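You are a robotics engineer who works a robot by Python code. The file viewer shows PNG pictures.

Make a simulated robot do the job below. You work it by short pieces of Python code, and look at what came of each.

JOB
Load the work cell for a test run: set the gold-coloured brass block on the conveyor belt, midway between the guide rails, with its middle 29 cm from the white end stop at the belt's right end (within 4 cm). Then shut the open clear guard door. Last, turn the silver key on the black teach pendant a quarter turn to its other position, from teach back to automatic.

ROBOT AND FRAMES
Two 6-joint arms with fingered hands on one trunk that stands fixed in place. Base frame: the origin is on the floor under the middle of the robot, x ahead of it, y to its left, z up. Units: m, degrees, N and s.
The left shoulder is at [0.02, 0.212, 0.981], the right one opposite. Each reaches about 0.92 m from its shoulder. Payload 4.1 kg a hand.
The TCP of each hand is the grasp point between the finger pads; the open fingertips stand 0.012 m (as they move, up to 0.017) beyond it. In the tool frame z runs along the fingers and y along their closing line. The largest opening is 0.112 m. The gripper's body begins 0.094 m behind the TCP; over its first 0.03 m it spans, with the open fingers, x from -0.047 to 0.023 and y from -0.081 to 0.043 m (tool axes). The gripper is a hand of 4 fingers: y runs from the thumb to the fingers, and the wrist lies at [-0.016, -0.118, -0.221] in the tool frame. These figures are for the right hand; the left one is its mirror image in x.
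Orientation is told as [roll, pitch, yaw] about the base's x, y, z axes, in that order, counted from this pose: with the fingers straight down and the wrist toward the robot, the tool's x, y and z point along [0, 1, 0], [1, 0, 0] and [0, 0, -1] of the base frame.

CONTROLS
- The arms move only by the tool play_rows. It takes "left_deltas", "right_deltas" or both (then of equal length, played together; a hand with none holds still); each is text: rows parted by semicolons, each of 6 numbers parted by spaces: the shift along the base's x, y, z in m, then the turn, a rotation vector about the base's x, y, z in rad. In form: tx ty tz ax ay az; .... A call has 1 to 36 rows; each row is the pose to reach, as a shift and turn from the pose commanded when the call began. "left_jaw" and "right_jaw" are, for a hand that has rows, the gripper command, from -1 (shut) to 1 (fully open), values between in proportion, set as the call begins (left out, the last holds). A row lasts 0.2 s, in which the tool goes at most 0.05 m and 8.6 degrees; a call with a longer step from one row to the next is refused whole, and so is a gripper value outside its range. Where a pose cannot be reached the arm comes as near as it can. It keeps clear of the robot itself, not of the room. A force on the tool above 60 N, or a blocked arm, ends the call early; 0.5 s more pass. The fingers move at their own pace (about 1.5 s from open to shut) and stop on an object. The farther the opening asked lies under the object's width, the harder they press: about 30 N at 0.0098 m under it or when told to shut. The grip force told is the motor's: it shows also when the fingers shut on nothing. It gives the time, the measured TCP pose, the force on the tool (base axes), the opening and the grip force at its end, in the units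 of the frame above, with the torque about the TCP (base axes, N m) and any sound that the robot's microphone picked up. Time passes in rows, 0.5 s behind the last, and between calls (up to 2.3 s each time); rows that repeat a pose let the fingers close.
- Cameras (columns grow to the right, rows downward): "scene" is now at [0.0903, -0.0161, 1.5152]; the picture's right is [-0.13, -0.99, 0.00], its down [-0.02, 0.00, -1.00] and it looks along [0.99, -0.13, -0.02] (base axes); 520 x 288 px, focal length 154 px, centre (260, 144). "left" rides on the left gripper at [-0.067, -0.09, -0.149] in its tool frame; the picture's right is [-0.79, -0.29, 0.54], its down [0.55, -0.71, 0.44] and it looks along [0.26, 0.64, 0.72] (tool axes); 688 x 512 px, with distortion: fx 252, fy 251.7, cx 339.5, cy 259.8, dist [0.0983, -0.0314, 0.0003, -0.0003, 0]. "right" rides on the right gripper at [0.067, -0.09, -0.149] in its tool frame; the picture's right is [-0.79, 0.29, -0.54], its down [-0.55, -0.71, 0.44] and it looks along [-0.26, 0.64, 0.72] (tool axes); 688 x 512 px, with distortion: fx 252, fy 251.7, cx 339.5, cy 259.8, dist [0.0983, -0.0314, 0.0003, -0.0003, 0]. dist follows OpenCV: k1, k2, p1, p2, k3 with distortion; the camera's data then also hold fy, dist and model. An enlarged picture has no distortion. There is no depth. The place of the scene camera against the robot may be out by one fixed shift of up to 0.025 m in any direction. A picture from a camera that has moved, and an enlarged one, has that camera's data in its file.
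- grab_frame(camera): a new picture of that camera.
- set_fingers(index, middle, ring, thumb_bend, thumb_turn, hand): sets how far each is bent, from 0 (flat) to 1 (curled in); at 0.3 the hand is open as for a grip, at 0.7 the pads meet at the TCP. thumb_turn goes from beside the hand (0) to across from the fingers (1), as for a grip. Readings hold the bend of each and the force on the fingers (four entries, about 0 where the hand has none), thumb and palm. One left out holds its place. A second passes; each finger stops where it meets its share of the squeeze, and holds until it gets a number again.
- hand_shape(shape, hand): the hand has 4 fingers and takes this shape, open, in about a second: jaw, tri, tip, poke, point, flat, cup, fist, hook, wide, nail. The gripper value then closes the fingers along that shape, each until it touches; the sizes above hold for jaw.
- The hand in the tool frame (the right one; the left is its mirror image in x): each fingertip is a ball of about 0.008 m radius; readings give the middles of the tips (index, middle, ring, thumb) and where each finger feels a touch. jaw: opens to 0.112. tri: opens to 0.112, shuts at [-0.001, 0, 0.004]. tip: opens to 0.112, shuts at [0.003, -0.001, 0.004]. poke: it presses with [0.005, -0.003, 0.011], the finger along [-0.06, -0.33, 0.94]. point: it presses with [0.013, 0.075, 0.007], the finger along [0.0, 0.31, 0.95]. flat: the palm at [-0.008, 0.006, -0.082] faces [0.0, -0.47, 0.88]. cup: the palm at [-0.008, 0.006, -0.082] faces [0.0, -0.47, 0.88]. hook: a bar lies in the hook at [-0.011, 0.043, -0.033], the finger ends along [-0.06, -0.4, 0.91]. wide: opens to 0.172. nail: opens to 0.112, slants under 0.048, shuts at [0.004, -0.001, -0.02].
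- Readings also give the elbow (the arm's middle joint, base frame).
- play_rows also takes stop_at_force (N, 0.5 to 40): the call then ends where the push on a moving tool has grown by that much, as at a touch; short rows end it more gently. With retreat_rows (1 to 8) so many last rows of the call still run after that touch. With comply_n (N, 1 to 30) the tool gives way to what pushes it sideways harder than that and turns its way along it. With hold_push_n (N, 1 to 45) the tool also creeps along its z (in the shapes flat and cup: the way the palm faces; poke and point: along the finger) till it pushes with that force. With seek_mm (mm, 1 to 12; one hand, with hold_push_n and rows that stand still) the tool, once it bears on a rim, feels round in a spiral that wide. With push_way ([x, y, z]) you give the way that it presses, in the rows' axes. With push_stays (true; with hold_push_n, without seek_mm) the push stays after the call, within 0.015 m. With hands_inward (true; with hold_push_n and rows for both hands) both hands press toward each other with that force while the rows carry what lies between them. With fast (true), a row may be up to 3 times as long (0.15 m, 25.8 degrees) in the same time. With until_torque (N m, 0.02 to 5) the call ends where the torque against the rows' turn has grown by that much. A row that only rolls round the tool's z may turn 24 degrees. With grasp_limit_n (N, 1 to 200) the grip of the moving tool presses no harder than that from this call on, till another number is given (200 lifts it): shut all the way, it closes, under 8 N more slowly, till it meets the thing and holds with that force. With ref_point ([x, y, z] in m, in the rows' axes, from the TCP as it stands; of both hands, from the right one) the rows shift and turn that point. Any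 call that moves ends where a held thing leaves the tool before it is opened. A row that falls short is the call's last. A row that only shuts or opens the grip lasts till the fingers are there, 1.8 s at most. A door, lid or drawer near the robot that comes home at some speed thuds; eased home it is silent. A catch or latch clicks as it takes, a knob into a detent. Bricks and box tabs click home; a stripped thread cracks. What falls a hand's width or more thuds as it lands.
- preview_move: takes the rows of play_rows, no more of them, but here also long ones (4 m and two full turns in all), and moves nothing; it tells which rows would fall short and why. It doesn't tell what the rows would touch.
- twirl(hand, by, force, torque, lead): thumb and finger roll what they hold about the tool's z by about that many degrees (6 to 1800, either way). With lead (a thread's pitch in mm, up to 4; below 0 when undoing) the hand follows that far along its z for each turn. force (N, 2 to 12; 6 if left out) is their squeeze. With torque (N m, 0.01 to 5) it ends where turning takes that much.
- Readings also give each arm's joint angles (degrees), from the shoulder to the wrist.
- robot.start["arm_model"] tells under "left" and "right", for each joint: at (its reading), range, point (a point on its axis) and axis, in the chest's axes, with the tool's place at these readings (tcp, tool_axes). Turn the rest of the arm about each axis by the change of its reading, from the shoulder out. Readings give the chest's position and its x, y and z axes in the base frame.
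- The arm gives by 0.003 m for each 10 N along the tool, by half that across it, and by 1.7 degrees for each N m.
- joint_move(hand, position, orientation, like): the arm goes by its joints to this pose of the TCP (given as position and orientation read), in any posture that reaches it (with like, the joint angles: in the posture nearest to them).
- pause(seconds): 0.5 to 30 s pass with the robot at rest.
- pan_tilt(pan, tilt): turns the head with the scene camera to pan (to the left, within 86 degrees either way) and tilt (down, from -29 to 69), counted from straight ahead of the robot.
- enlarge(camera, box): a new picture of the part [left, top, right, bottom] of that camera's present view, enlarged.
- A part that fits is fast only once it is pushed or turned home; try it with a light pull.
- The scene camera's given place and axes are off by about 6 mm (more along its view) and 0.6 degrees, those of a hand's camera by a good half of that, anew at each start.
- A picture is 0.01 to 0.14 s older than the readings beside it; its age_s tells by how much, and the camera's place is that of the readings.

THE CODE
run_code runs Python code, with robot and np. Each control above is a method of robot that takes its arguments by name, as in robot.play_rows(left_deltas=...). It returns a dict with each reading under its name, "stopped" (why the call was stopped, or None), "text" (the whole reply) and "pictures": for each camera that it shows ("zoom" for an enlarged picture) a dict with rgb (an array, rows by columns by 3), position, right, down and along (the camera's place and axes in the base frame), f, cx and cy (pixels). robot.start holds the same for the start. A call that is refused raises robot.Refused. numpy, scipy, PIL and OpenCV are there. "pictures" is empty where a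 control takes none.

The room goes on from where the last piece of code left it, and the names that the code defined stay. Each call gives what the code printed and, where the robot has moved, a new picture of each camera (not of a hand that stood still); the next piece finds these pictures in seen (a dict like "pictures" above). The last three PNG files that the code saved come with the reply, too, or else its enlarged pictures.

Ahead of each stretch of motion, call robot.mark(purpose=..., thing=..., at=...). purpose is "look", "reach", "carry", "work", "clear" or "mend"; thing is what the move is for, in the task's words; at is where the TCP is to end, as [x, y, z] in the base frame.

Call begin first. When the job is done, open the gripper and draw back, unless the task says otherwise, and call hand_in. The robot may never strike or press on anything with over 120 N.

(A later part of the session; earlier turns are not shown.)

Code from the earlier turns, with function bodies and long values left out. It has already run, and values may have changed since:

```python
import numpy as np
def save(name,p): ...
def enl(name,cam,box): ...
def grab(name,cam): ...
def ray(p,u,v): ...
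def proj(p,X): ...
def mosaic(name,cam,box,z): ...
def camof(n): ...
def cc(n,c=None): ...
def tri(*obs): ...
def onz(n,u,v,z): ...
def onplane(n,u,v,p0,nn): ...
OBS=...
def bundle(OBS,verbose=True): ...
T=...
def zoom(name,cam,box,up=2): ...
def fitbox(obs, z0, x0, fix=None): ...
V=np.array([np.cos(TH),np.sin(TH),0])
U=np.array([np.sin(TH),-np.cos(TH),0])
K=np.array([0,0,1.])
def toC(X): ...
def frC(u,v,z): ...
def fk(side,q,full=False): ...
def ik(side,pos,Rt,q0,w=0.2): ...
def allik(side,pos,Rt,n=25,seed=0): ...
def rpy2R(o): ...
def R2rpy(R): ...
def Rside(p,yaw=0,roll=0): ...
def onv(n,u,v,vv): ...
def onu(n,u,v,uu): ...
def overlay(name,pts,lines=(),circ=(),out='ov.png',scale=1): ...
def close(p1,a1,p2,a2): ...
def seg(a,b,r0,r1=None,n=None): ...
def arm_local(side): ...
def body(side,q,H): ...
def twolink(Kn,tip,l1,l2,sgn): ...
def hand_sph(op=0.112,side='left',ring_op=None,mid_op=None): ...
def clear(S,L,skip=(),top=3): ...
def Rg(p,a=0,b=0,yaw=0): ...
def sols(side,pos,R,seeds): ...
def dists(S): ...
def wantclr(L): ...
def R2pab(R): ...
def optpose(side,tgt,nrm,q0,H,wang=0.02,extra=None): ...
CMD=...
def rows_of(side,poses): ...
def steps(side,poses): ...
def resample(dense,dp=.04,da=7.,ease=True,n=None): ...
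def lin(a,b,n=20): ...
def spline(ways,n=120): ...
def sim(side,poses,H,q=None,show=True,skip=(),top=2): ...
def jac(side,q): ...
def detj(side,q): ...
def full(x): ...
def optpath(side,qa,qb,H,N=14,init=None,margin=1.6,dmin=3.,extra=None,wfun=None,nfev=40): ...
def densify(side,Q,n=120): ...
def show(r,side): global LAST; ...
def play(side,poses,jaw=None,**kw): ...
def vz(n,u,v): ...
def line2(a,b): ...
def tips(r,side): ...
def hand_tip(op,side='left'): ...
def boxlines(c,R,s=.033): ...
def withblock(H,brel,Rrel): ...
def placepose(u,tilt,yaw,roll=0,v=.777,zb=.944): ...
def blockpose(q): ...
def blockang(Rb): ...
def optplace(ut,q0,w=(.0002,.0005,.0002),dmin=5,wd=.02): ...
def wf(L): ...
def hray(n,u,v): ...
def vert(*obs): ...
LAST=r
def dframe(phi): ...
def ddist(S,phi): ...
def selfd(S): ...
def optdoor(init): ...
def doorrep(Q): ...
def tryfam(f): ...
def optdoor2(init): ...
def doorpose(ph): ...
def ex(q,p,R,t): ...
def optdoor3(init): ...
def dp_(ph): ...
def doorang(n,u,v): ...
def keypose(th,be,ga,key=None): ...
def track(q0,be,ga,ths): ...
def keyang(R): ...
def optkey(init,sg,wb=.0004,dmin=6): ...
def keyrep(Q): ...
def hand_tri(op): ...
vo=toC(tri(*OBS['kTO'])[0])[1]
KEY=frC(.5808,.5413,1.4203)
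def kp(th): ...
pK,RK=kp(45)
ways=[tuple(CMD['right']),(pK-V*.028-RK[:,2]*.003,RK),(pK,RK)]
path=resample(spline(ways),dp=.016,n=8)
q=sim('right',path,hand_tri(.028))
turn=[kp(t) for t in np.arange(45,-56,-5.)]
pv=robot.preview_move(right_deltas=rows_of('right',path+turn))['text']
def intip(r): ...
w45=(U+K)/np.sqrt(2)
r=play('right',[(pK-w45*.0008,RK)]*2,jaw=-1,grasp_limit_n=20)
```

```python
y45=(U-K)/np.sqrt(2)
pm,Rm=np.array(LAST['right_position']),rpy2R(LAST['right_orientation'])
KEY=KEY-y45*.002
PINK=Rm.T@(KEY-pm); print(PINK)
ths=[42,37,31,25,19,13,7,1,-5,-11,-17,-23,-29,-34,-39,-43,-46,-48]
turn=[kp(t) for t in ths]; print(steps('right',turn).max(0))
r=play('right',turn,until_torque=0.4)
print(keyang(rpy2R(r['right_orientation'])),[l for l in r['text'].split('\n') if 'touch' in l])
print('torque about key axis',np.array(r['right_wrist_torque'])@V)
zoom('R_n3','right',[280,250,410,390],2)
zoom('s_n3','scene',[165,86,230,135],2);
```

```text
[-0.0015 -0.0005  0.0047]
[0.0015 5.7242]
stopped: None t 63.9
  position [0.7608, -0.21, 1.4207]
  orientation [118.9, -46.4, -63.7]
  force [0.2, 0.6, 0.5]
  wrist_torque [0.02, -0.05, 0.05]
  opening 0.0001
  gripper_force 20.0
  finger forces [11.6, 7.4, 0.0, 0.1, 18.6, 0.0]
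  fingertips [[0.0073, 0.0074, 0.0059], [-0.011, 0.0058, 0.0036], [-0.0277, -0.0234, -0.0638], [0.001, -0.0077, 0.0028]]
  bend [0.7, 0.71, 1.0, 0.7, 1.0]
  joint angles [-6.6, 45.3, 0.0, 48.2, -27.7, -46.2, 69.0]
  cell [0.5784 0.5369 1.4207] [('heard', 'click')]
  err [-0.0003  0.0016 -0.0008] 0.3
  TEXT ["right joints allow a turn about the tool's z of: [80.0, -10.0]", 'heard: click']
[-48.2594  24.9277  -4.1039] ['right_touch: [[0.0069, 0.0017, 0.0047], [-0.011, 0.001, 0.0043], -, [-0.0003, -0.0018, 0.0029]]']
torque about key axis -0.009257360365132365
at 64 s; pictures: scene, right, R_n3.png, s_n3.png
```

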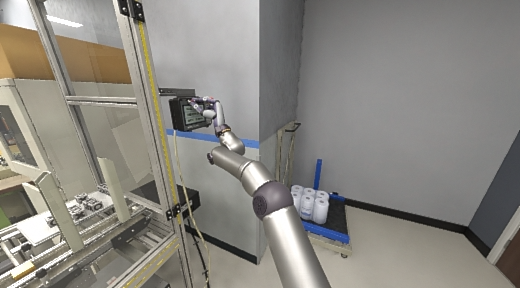

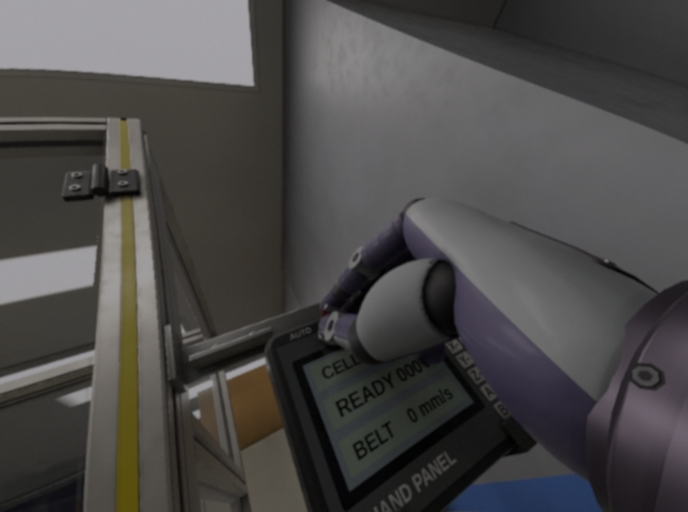

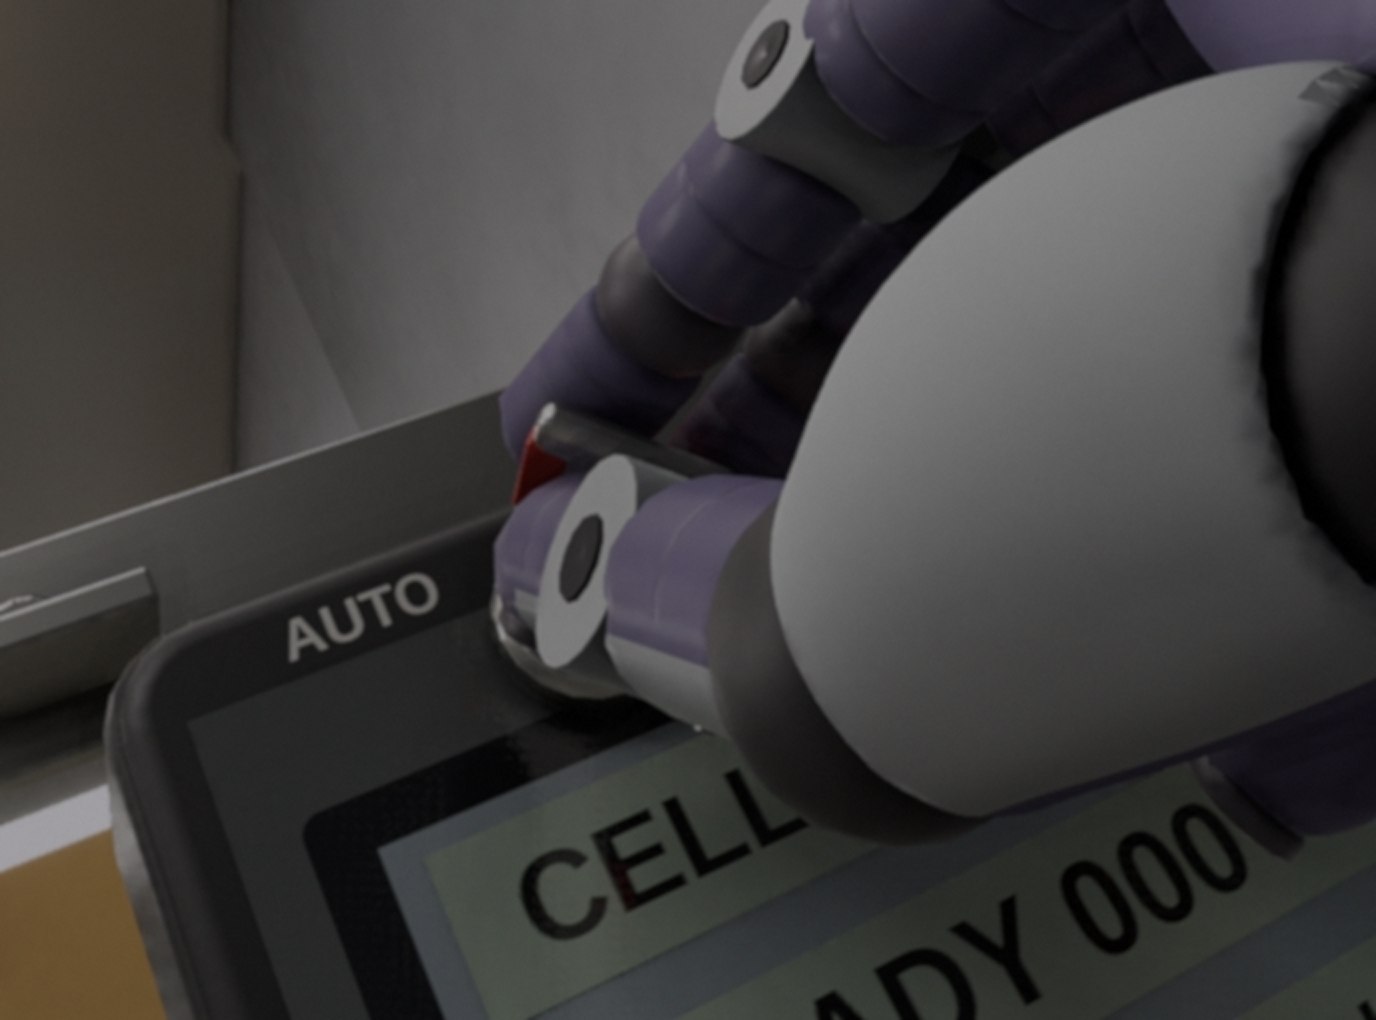

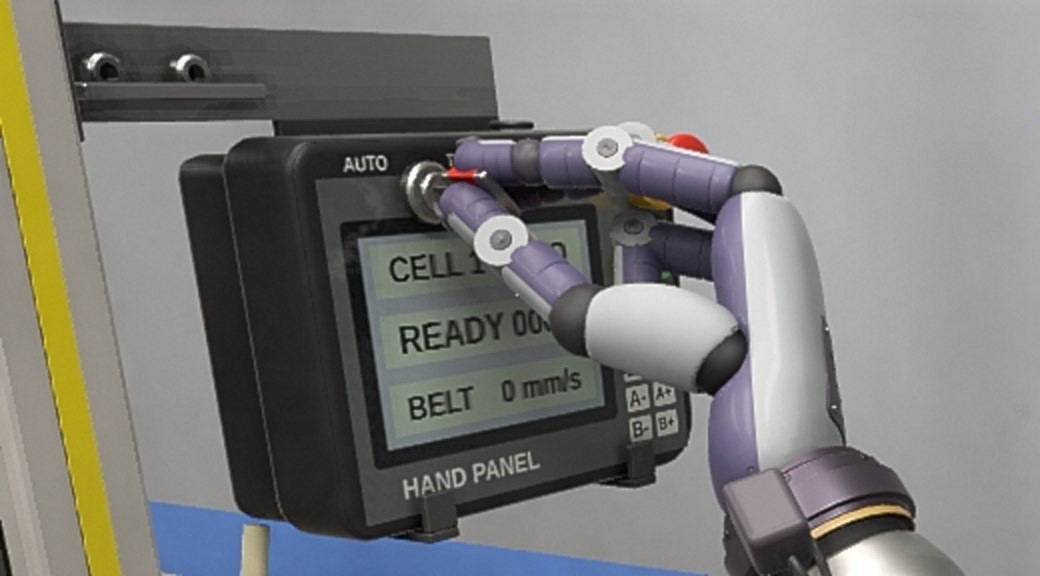

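```python
a=onv('R_n3',585,412,.532); b=onv('R_n3',722,468,.532); print(a,b,np.degrees(np.arctan2(a[0]-b[0],a[2]-b[2])))
a=onv('R_n3',546,418,.532); print(a,np.degrees(np.arctan2(a[0]-.5808,a[2]-1.4203)))
p0,R0_=CMD['right']
END=(p0-V*.17-K*.05-U*.01,R0_)
ways=[(p0,R0_),(p0-V*.04,R0_),END]
path=[(p0,R0_),(p0,R0_)]+resample(spline(ways),dp=.032)
sim('right',path,hand_tri(.04)); print(robot.preview_move(right_deltas=rows_of('right',path))['text'])
```

```text
[0.5785 0.532  1.4286] [0.5884 0.532  1.4179] -42.776038759614174
[0.5745 0.532  1.4294] -34.69515353123353
0 [0.58  0.536 1.422] [ -7.  45.  48. -27. -46.  69.] 0.0 [(0.01, 'barrel', 'middle'), (0.0129, 'pendant', 'middle')]
1 [0.58  0.536 1.422] [ -7.  45.  48. -27. -46.  69.] 0.0 [(0.01, 'barrel', 'middle'), (0.0129, 'pendant', 'middle')]
2 [0.58  0.521 1.422] [ -6.  42.  54. -27. -49.  68.] 0.0 [(0.0233, 'barrel', 'middle'), (0.028, 'pendant', 'middle')]
3 [0.58  0.494 1.421] [ -5.  36.  64. -26. -53.  67.] 0.0 [(0.0497, 'barrel', 'middle'), (0.0556, 'pendant', 'middle')]
4 [0.579 0.466 1.418] [ -4.  32.  72. -26. -56.  66.] 0.0 [(0.0765, 'barrel', 'middle'), (0.083, 'pendant', 'middle')]
5 [0.577 0.44  1.411] [ -2.  27.  80. -27. -60.  66.] 0.0 [(0.1028, 'barrel', 'middle'), (0.1065, 'estop', 'middle')]
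6 [0.575 0.414 1.401] [ -0.  24.  87. -27. -64.  66.] 0.0 [(0.128, 'barrel', 'middle'), (0.1284, 'estop', 'middle')]
7 [0.573 0.39  1.388] [  1.  21.  93. -28. -68.  66.] 0.0 [(0.1505, 'estop', 'middle'), (0.1521, 'barrel', 'middle')]
8 [0.571 0.374 1.377] [  3.  19.  98. -28. -71.  65.] 0.0 [(0.1661, 'estop', 'middle'), (0.1688, 'barrel', 'middle')]
9 [0.57  0.366 1.372] [  4.  19. 100. -29. -73.  65.] 0.0 [(0.1741, 'estop', 'middle'), (0.1771, 'barrel', 'middle')]
every row is in reach
right fingertips at the last pose, as now bent (base frame): [[0.611, -0.291, 1.382], [0.623, -0.297, 1.37], [0.584, -0.331, 1.316], [0.61, -0.285, 1.367]]
at 64 s; pictures: scene
```

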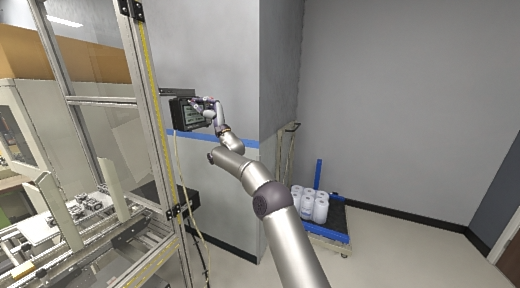

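```python
robot.mark(purpose="clear",thing="silver key on the teach pendant",at=END[0].round(3).tolist())
r=play('right',path,jaw=1)
zoom('s_z1','scene',[165,86,230,135],2)
q=mosaic('L_z','left',[290,0,560,300],4)
```

```text
stopped: None t 71.2
  position [0.6099, -0.2937, 1.3718]
  orientation [118.9, -46.3, -63.7]
  force [-0.1, 1.0, 1.4]
  wrist_torque [-0.01, 0.0, 0.0]
  opening 0.1052
  gripper_force 0.0
  finger forces [0.0, 0.0, 0.0, 0.0, 0.0, 0.1]
  fingertips [[0.0118, 0.0633, 0.004], [-0.0108, 0.062, 0.0041], [-0.0271, -0.0213, -0.0454], [0.0, -0.0645, 0.0019]]
  bend [0.3, 0.3, 0.94, 0.35, 0.97]
  joint angles [3.6, 18.5, 0.0, 99.9, -28.7, -72.7, 65.4]
  cell [0.5704 0.3646 1.3718] []
  err [-0.0013 -0.0013  0.0003] 0.23
  TEXT ["right joints allow a turn about the tool's z of: [60.0, -90.0]"]
at 72 s; pictures: scene, right, s_z1.png, L_z.png
```

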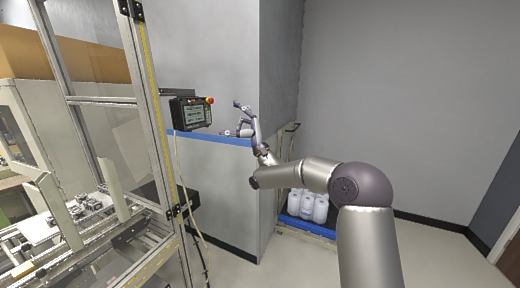

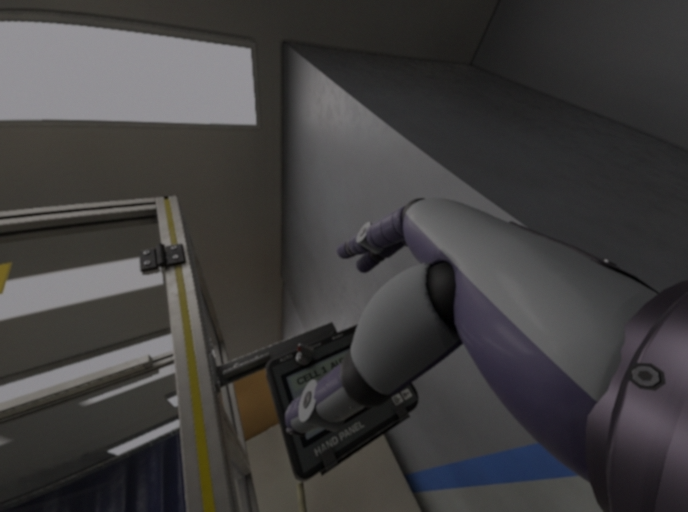

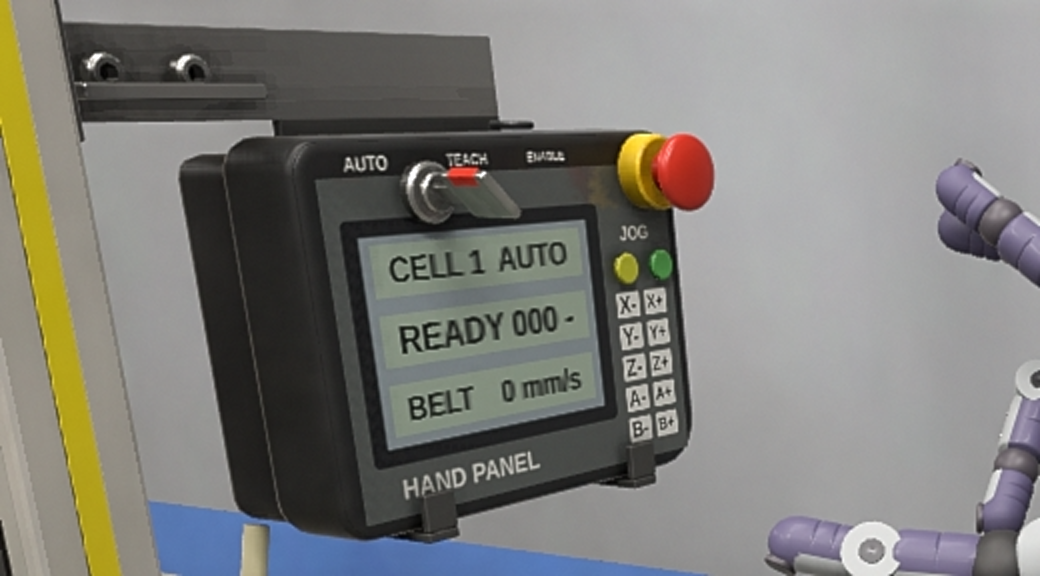

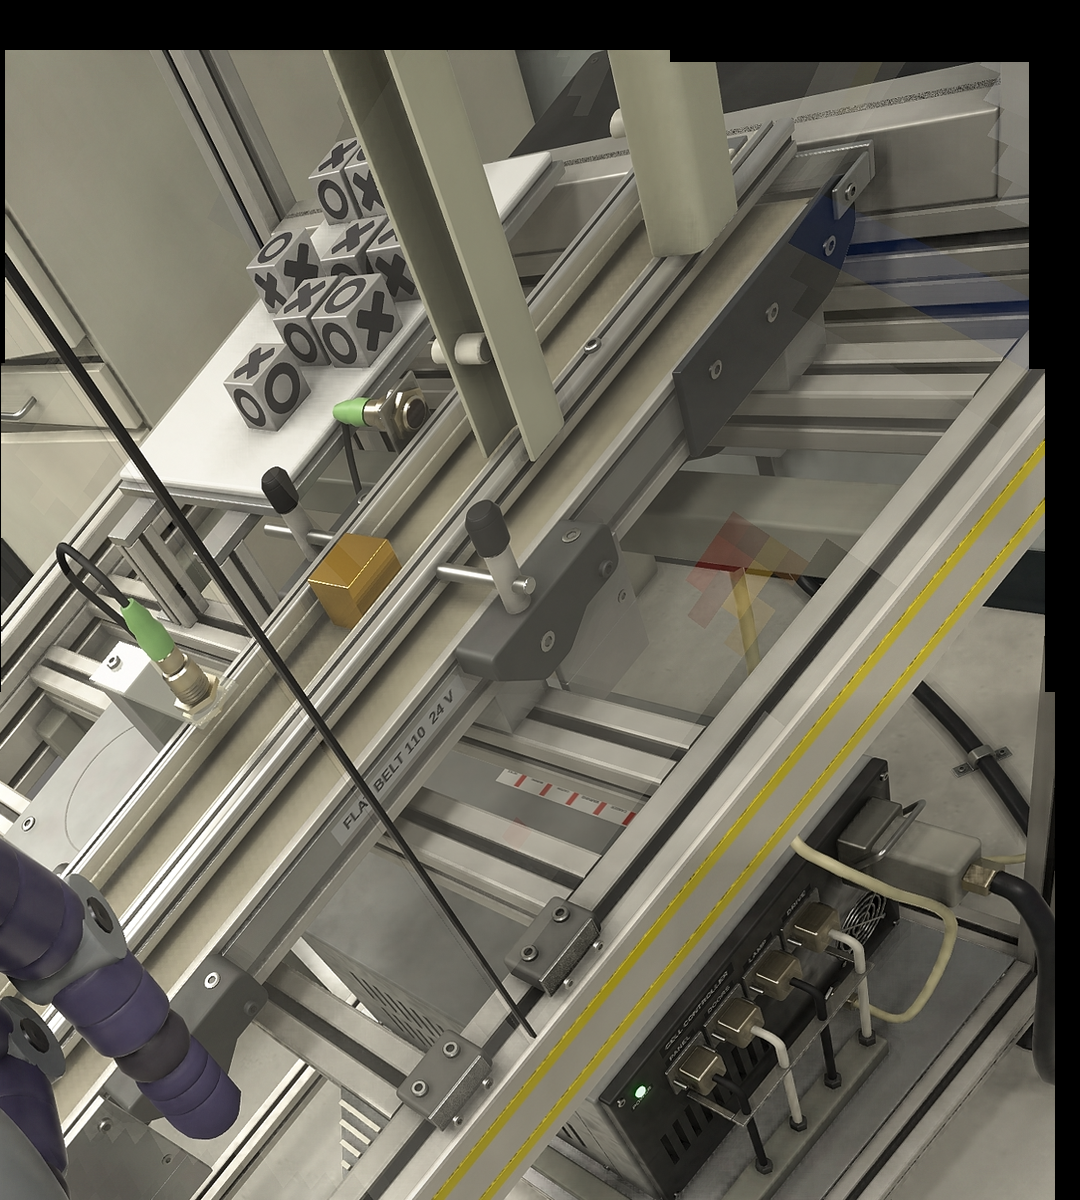

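```python
cs=np.array([onz('L_z',u,v,.977) for u,v in[(308,581),(346,533),(389,540),(350,589)]]); c=toC(cs.mean(0))
sl=toC(tri(*T['stop_bl'])[0])
print(toC(cs),c,'to stop face',round(sl[0]-c[0],3),'off channel middle',round(c[1]-.7777,4))
```

```text
[[0.0838 0.7918 0.977 ]
 [0.1172 0.7924 0.977 ]
 [0.117  0.7584 0.977 ]
 [0.0844 0.7579 0.977 ]] [0.1006 0.7751 0.977 ] to stop face 0.282 off channel middle -0.0026
at 72 s; pictures: none, as the robot has not moved
```

Request:
hand_in()

```text
Handed in.
```

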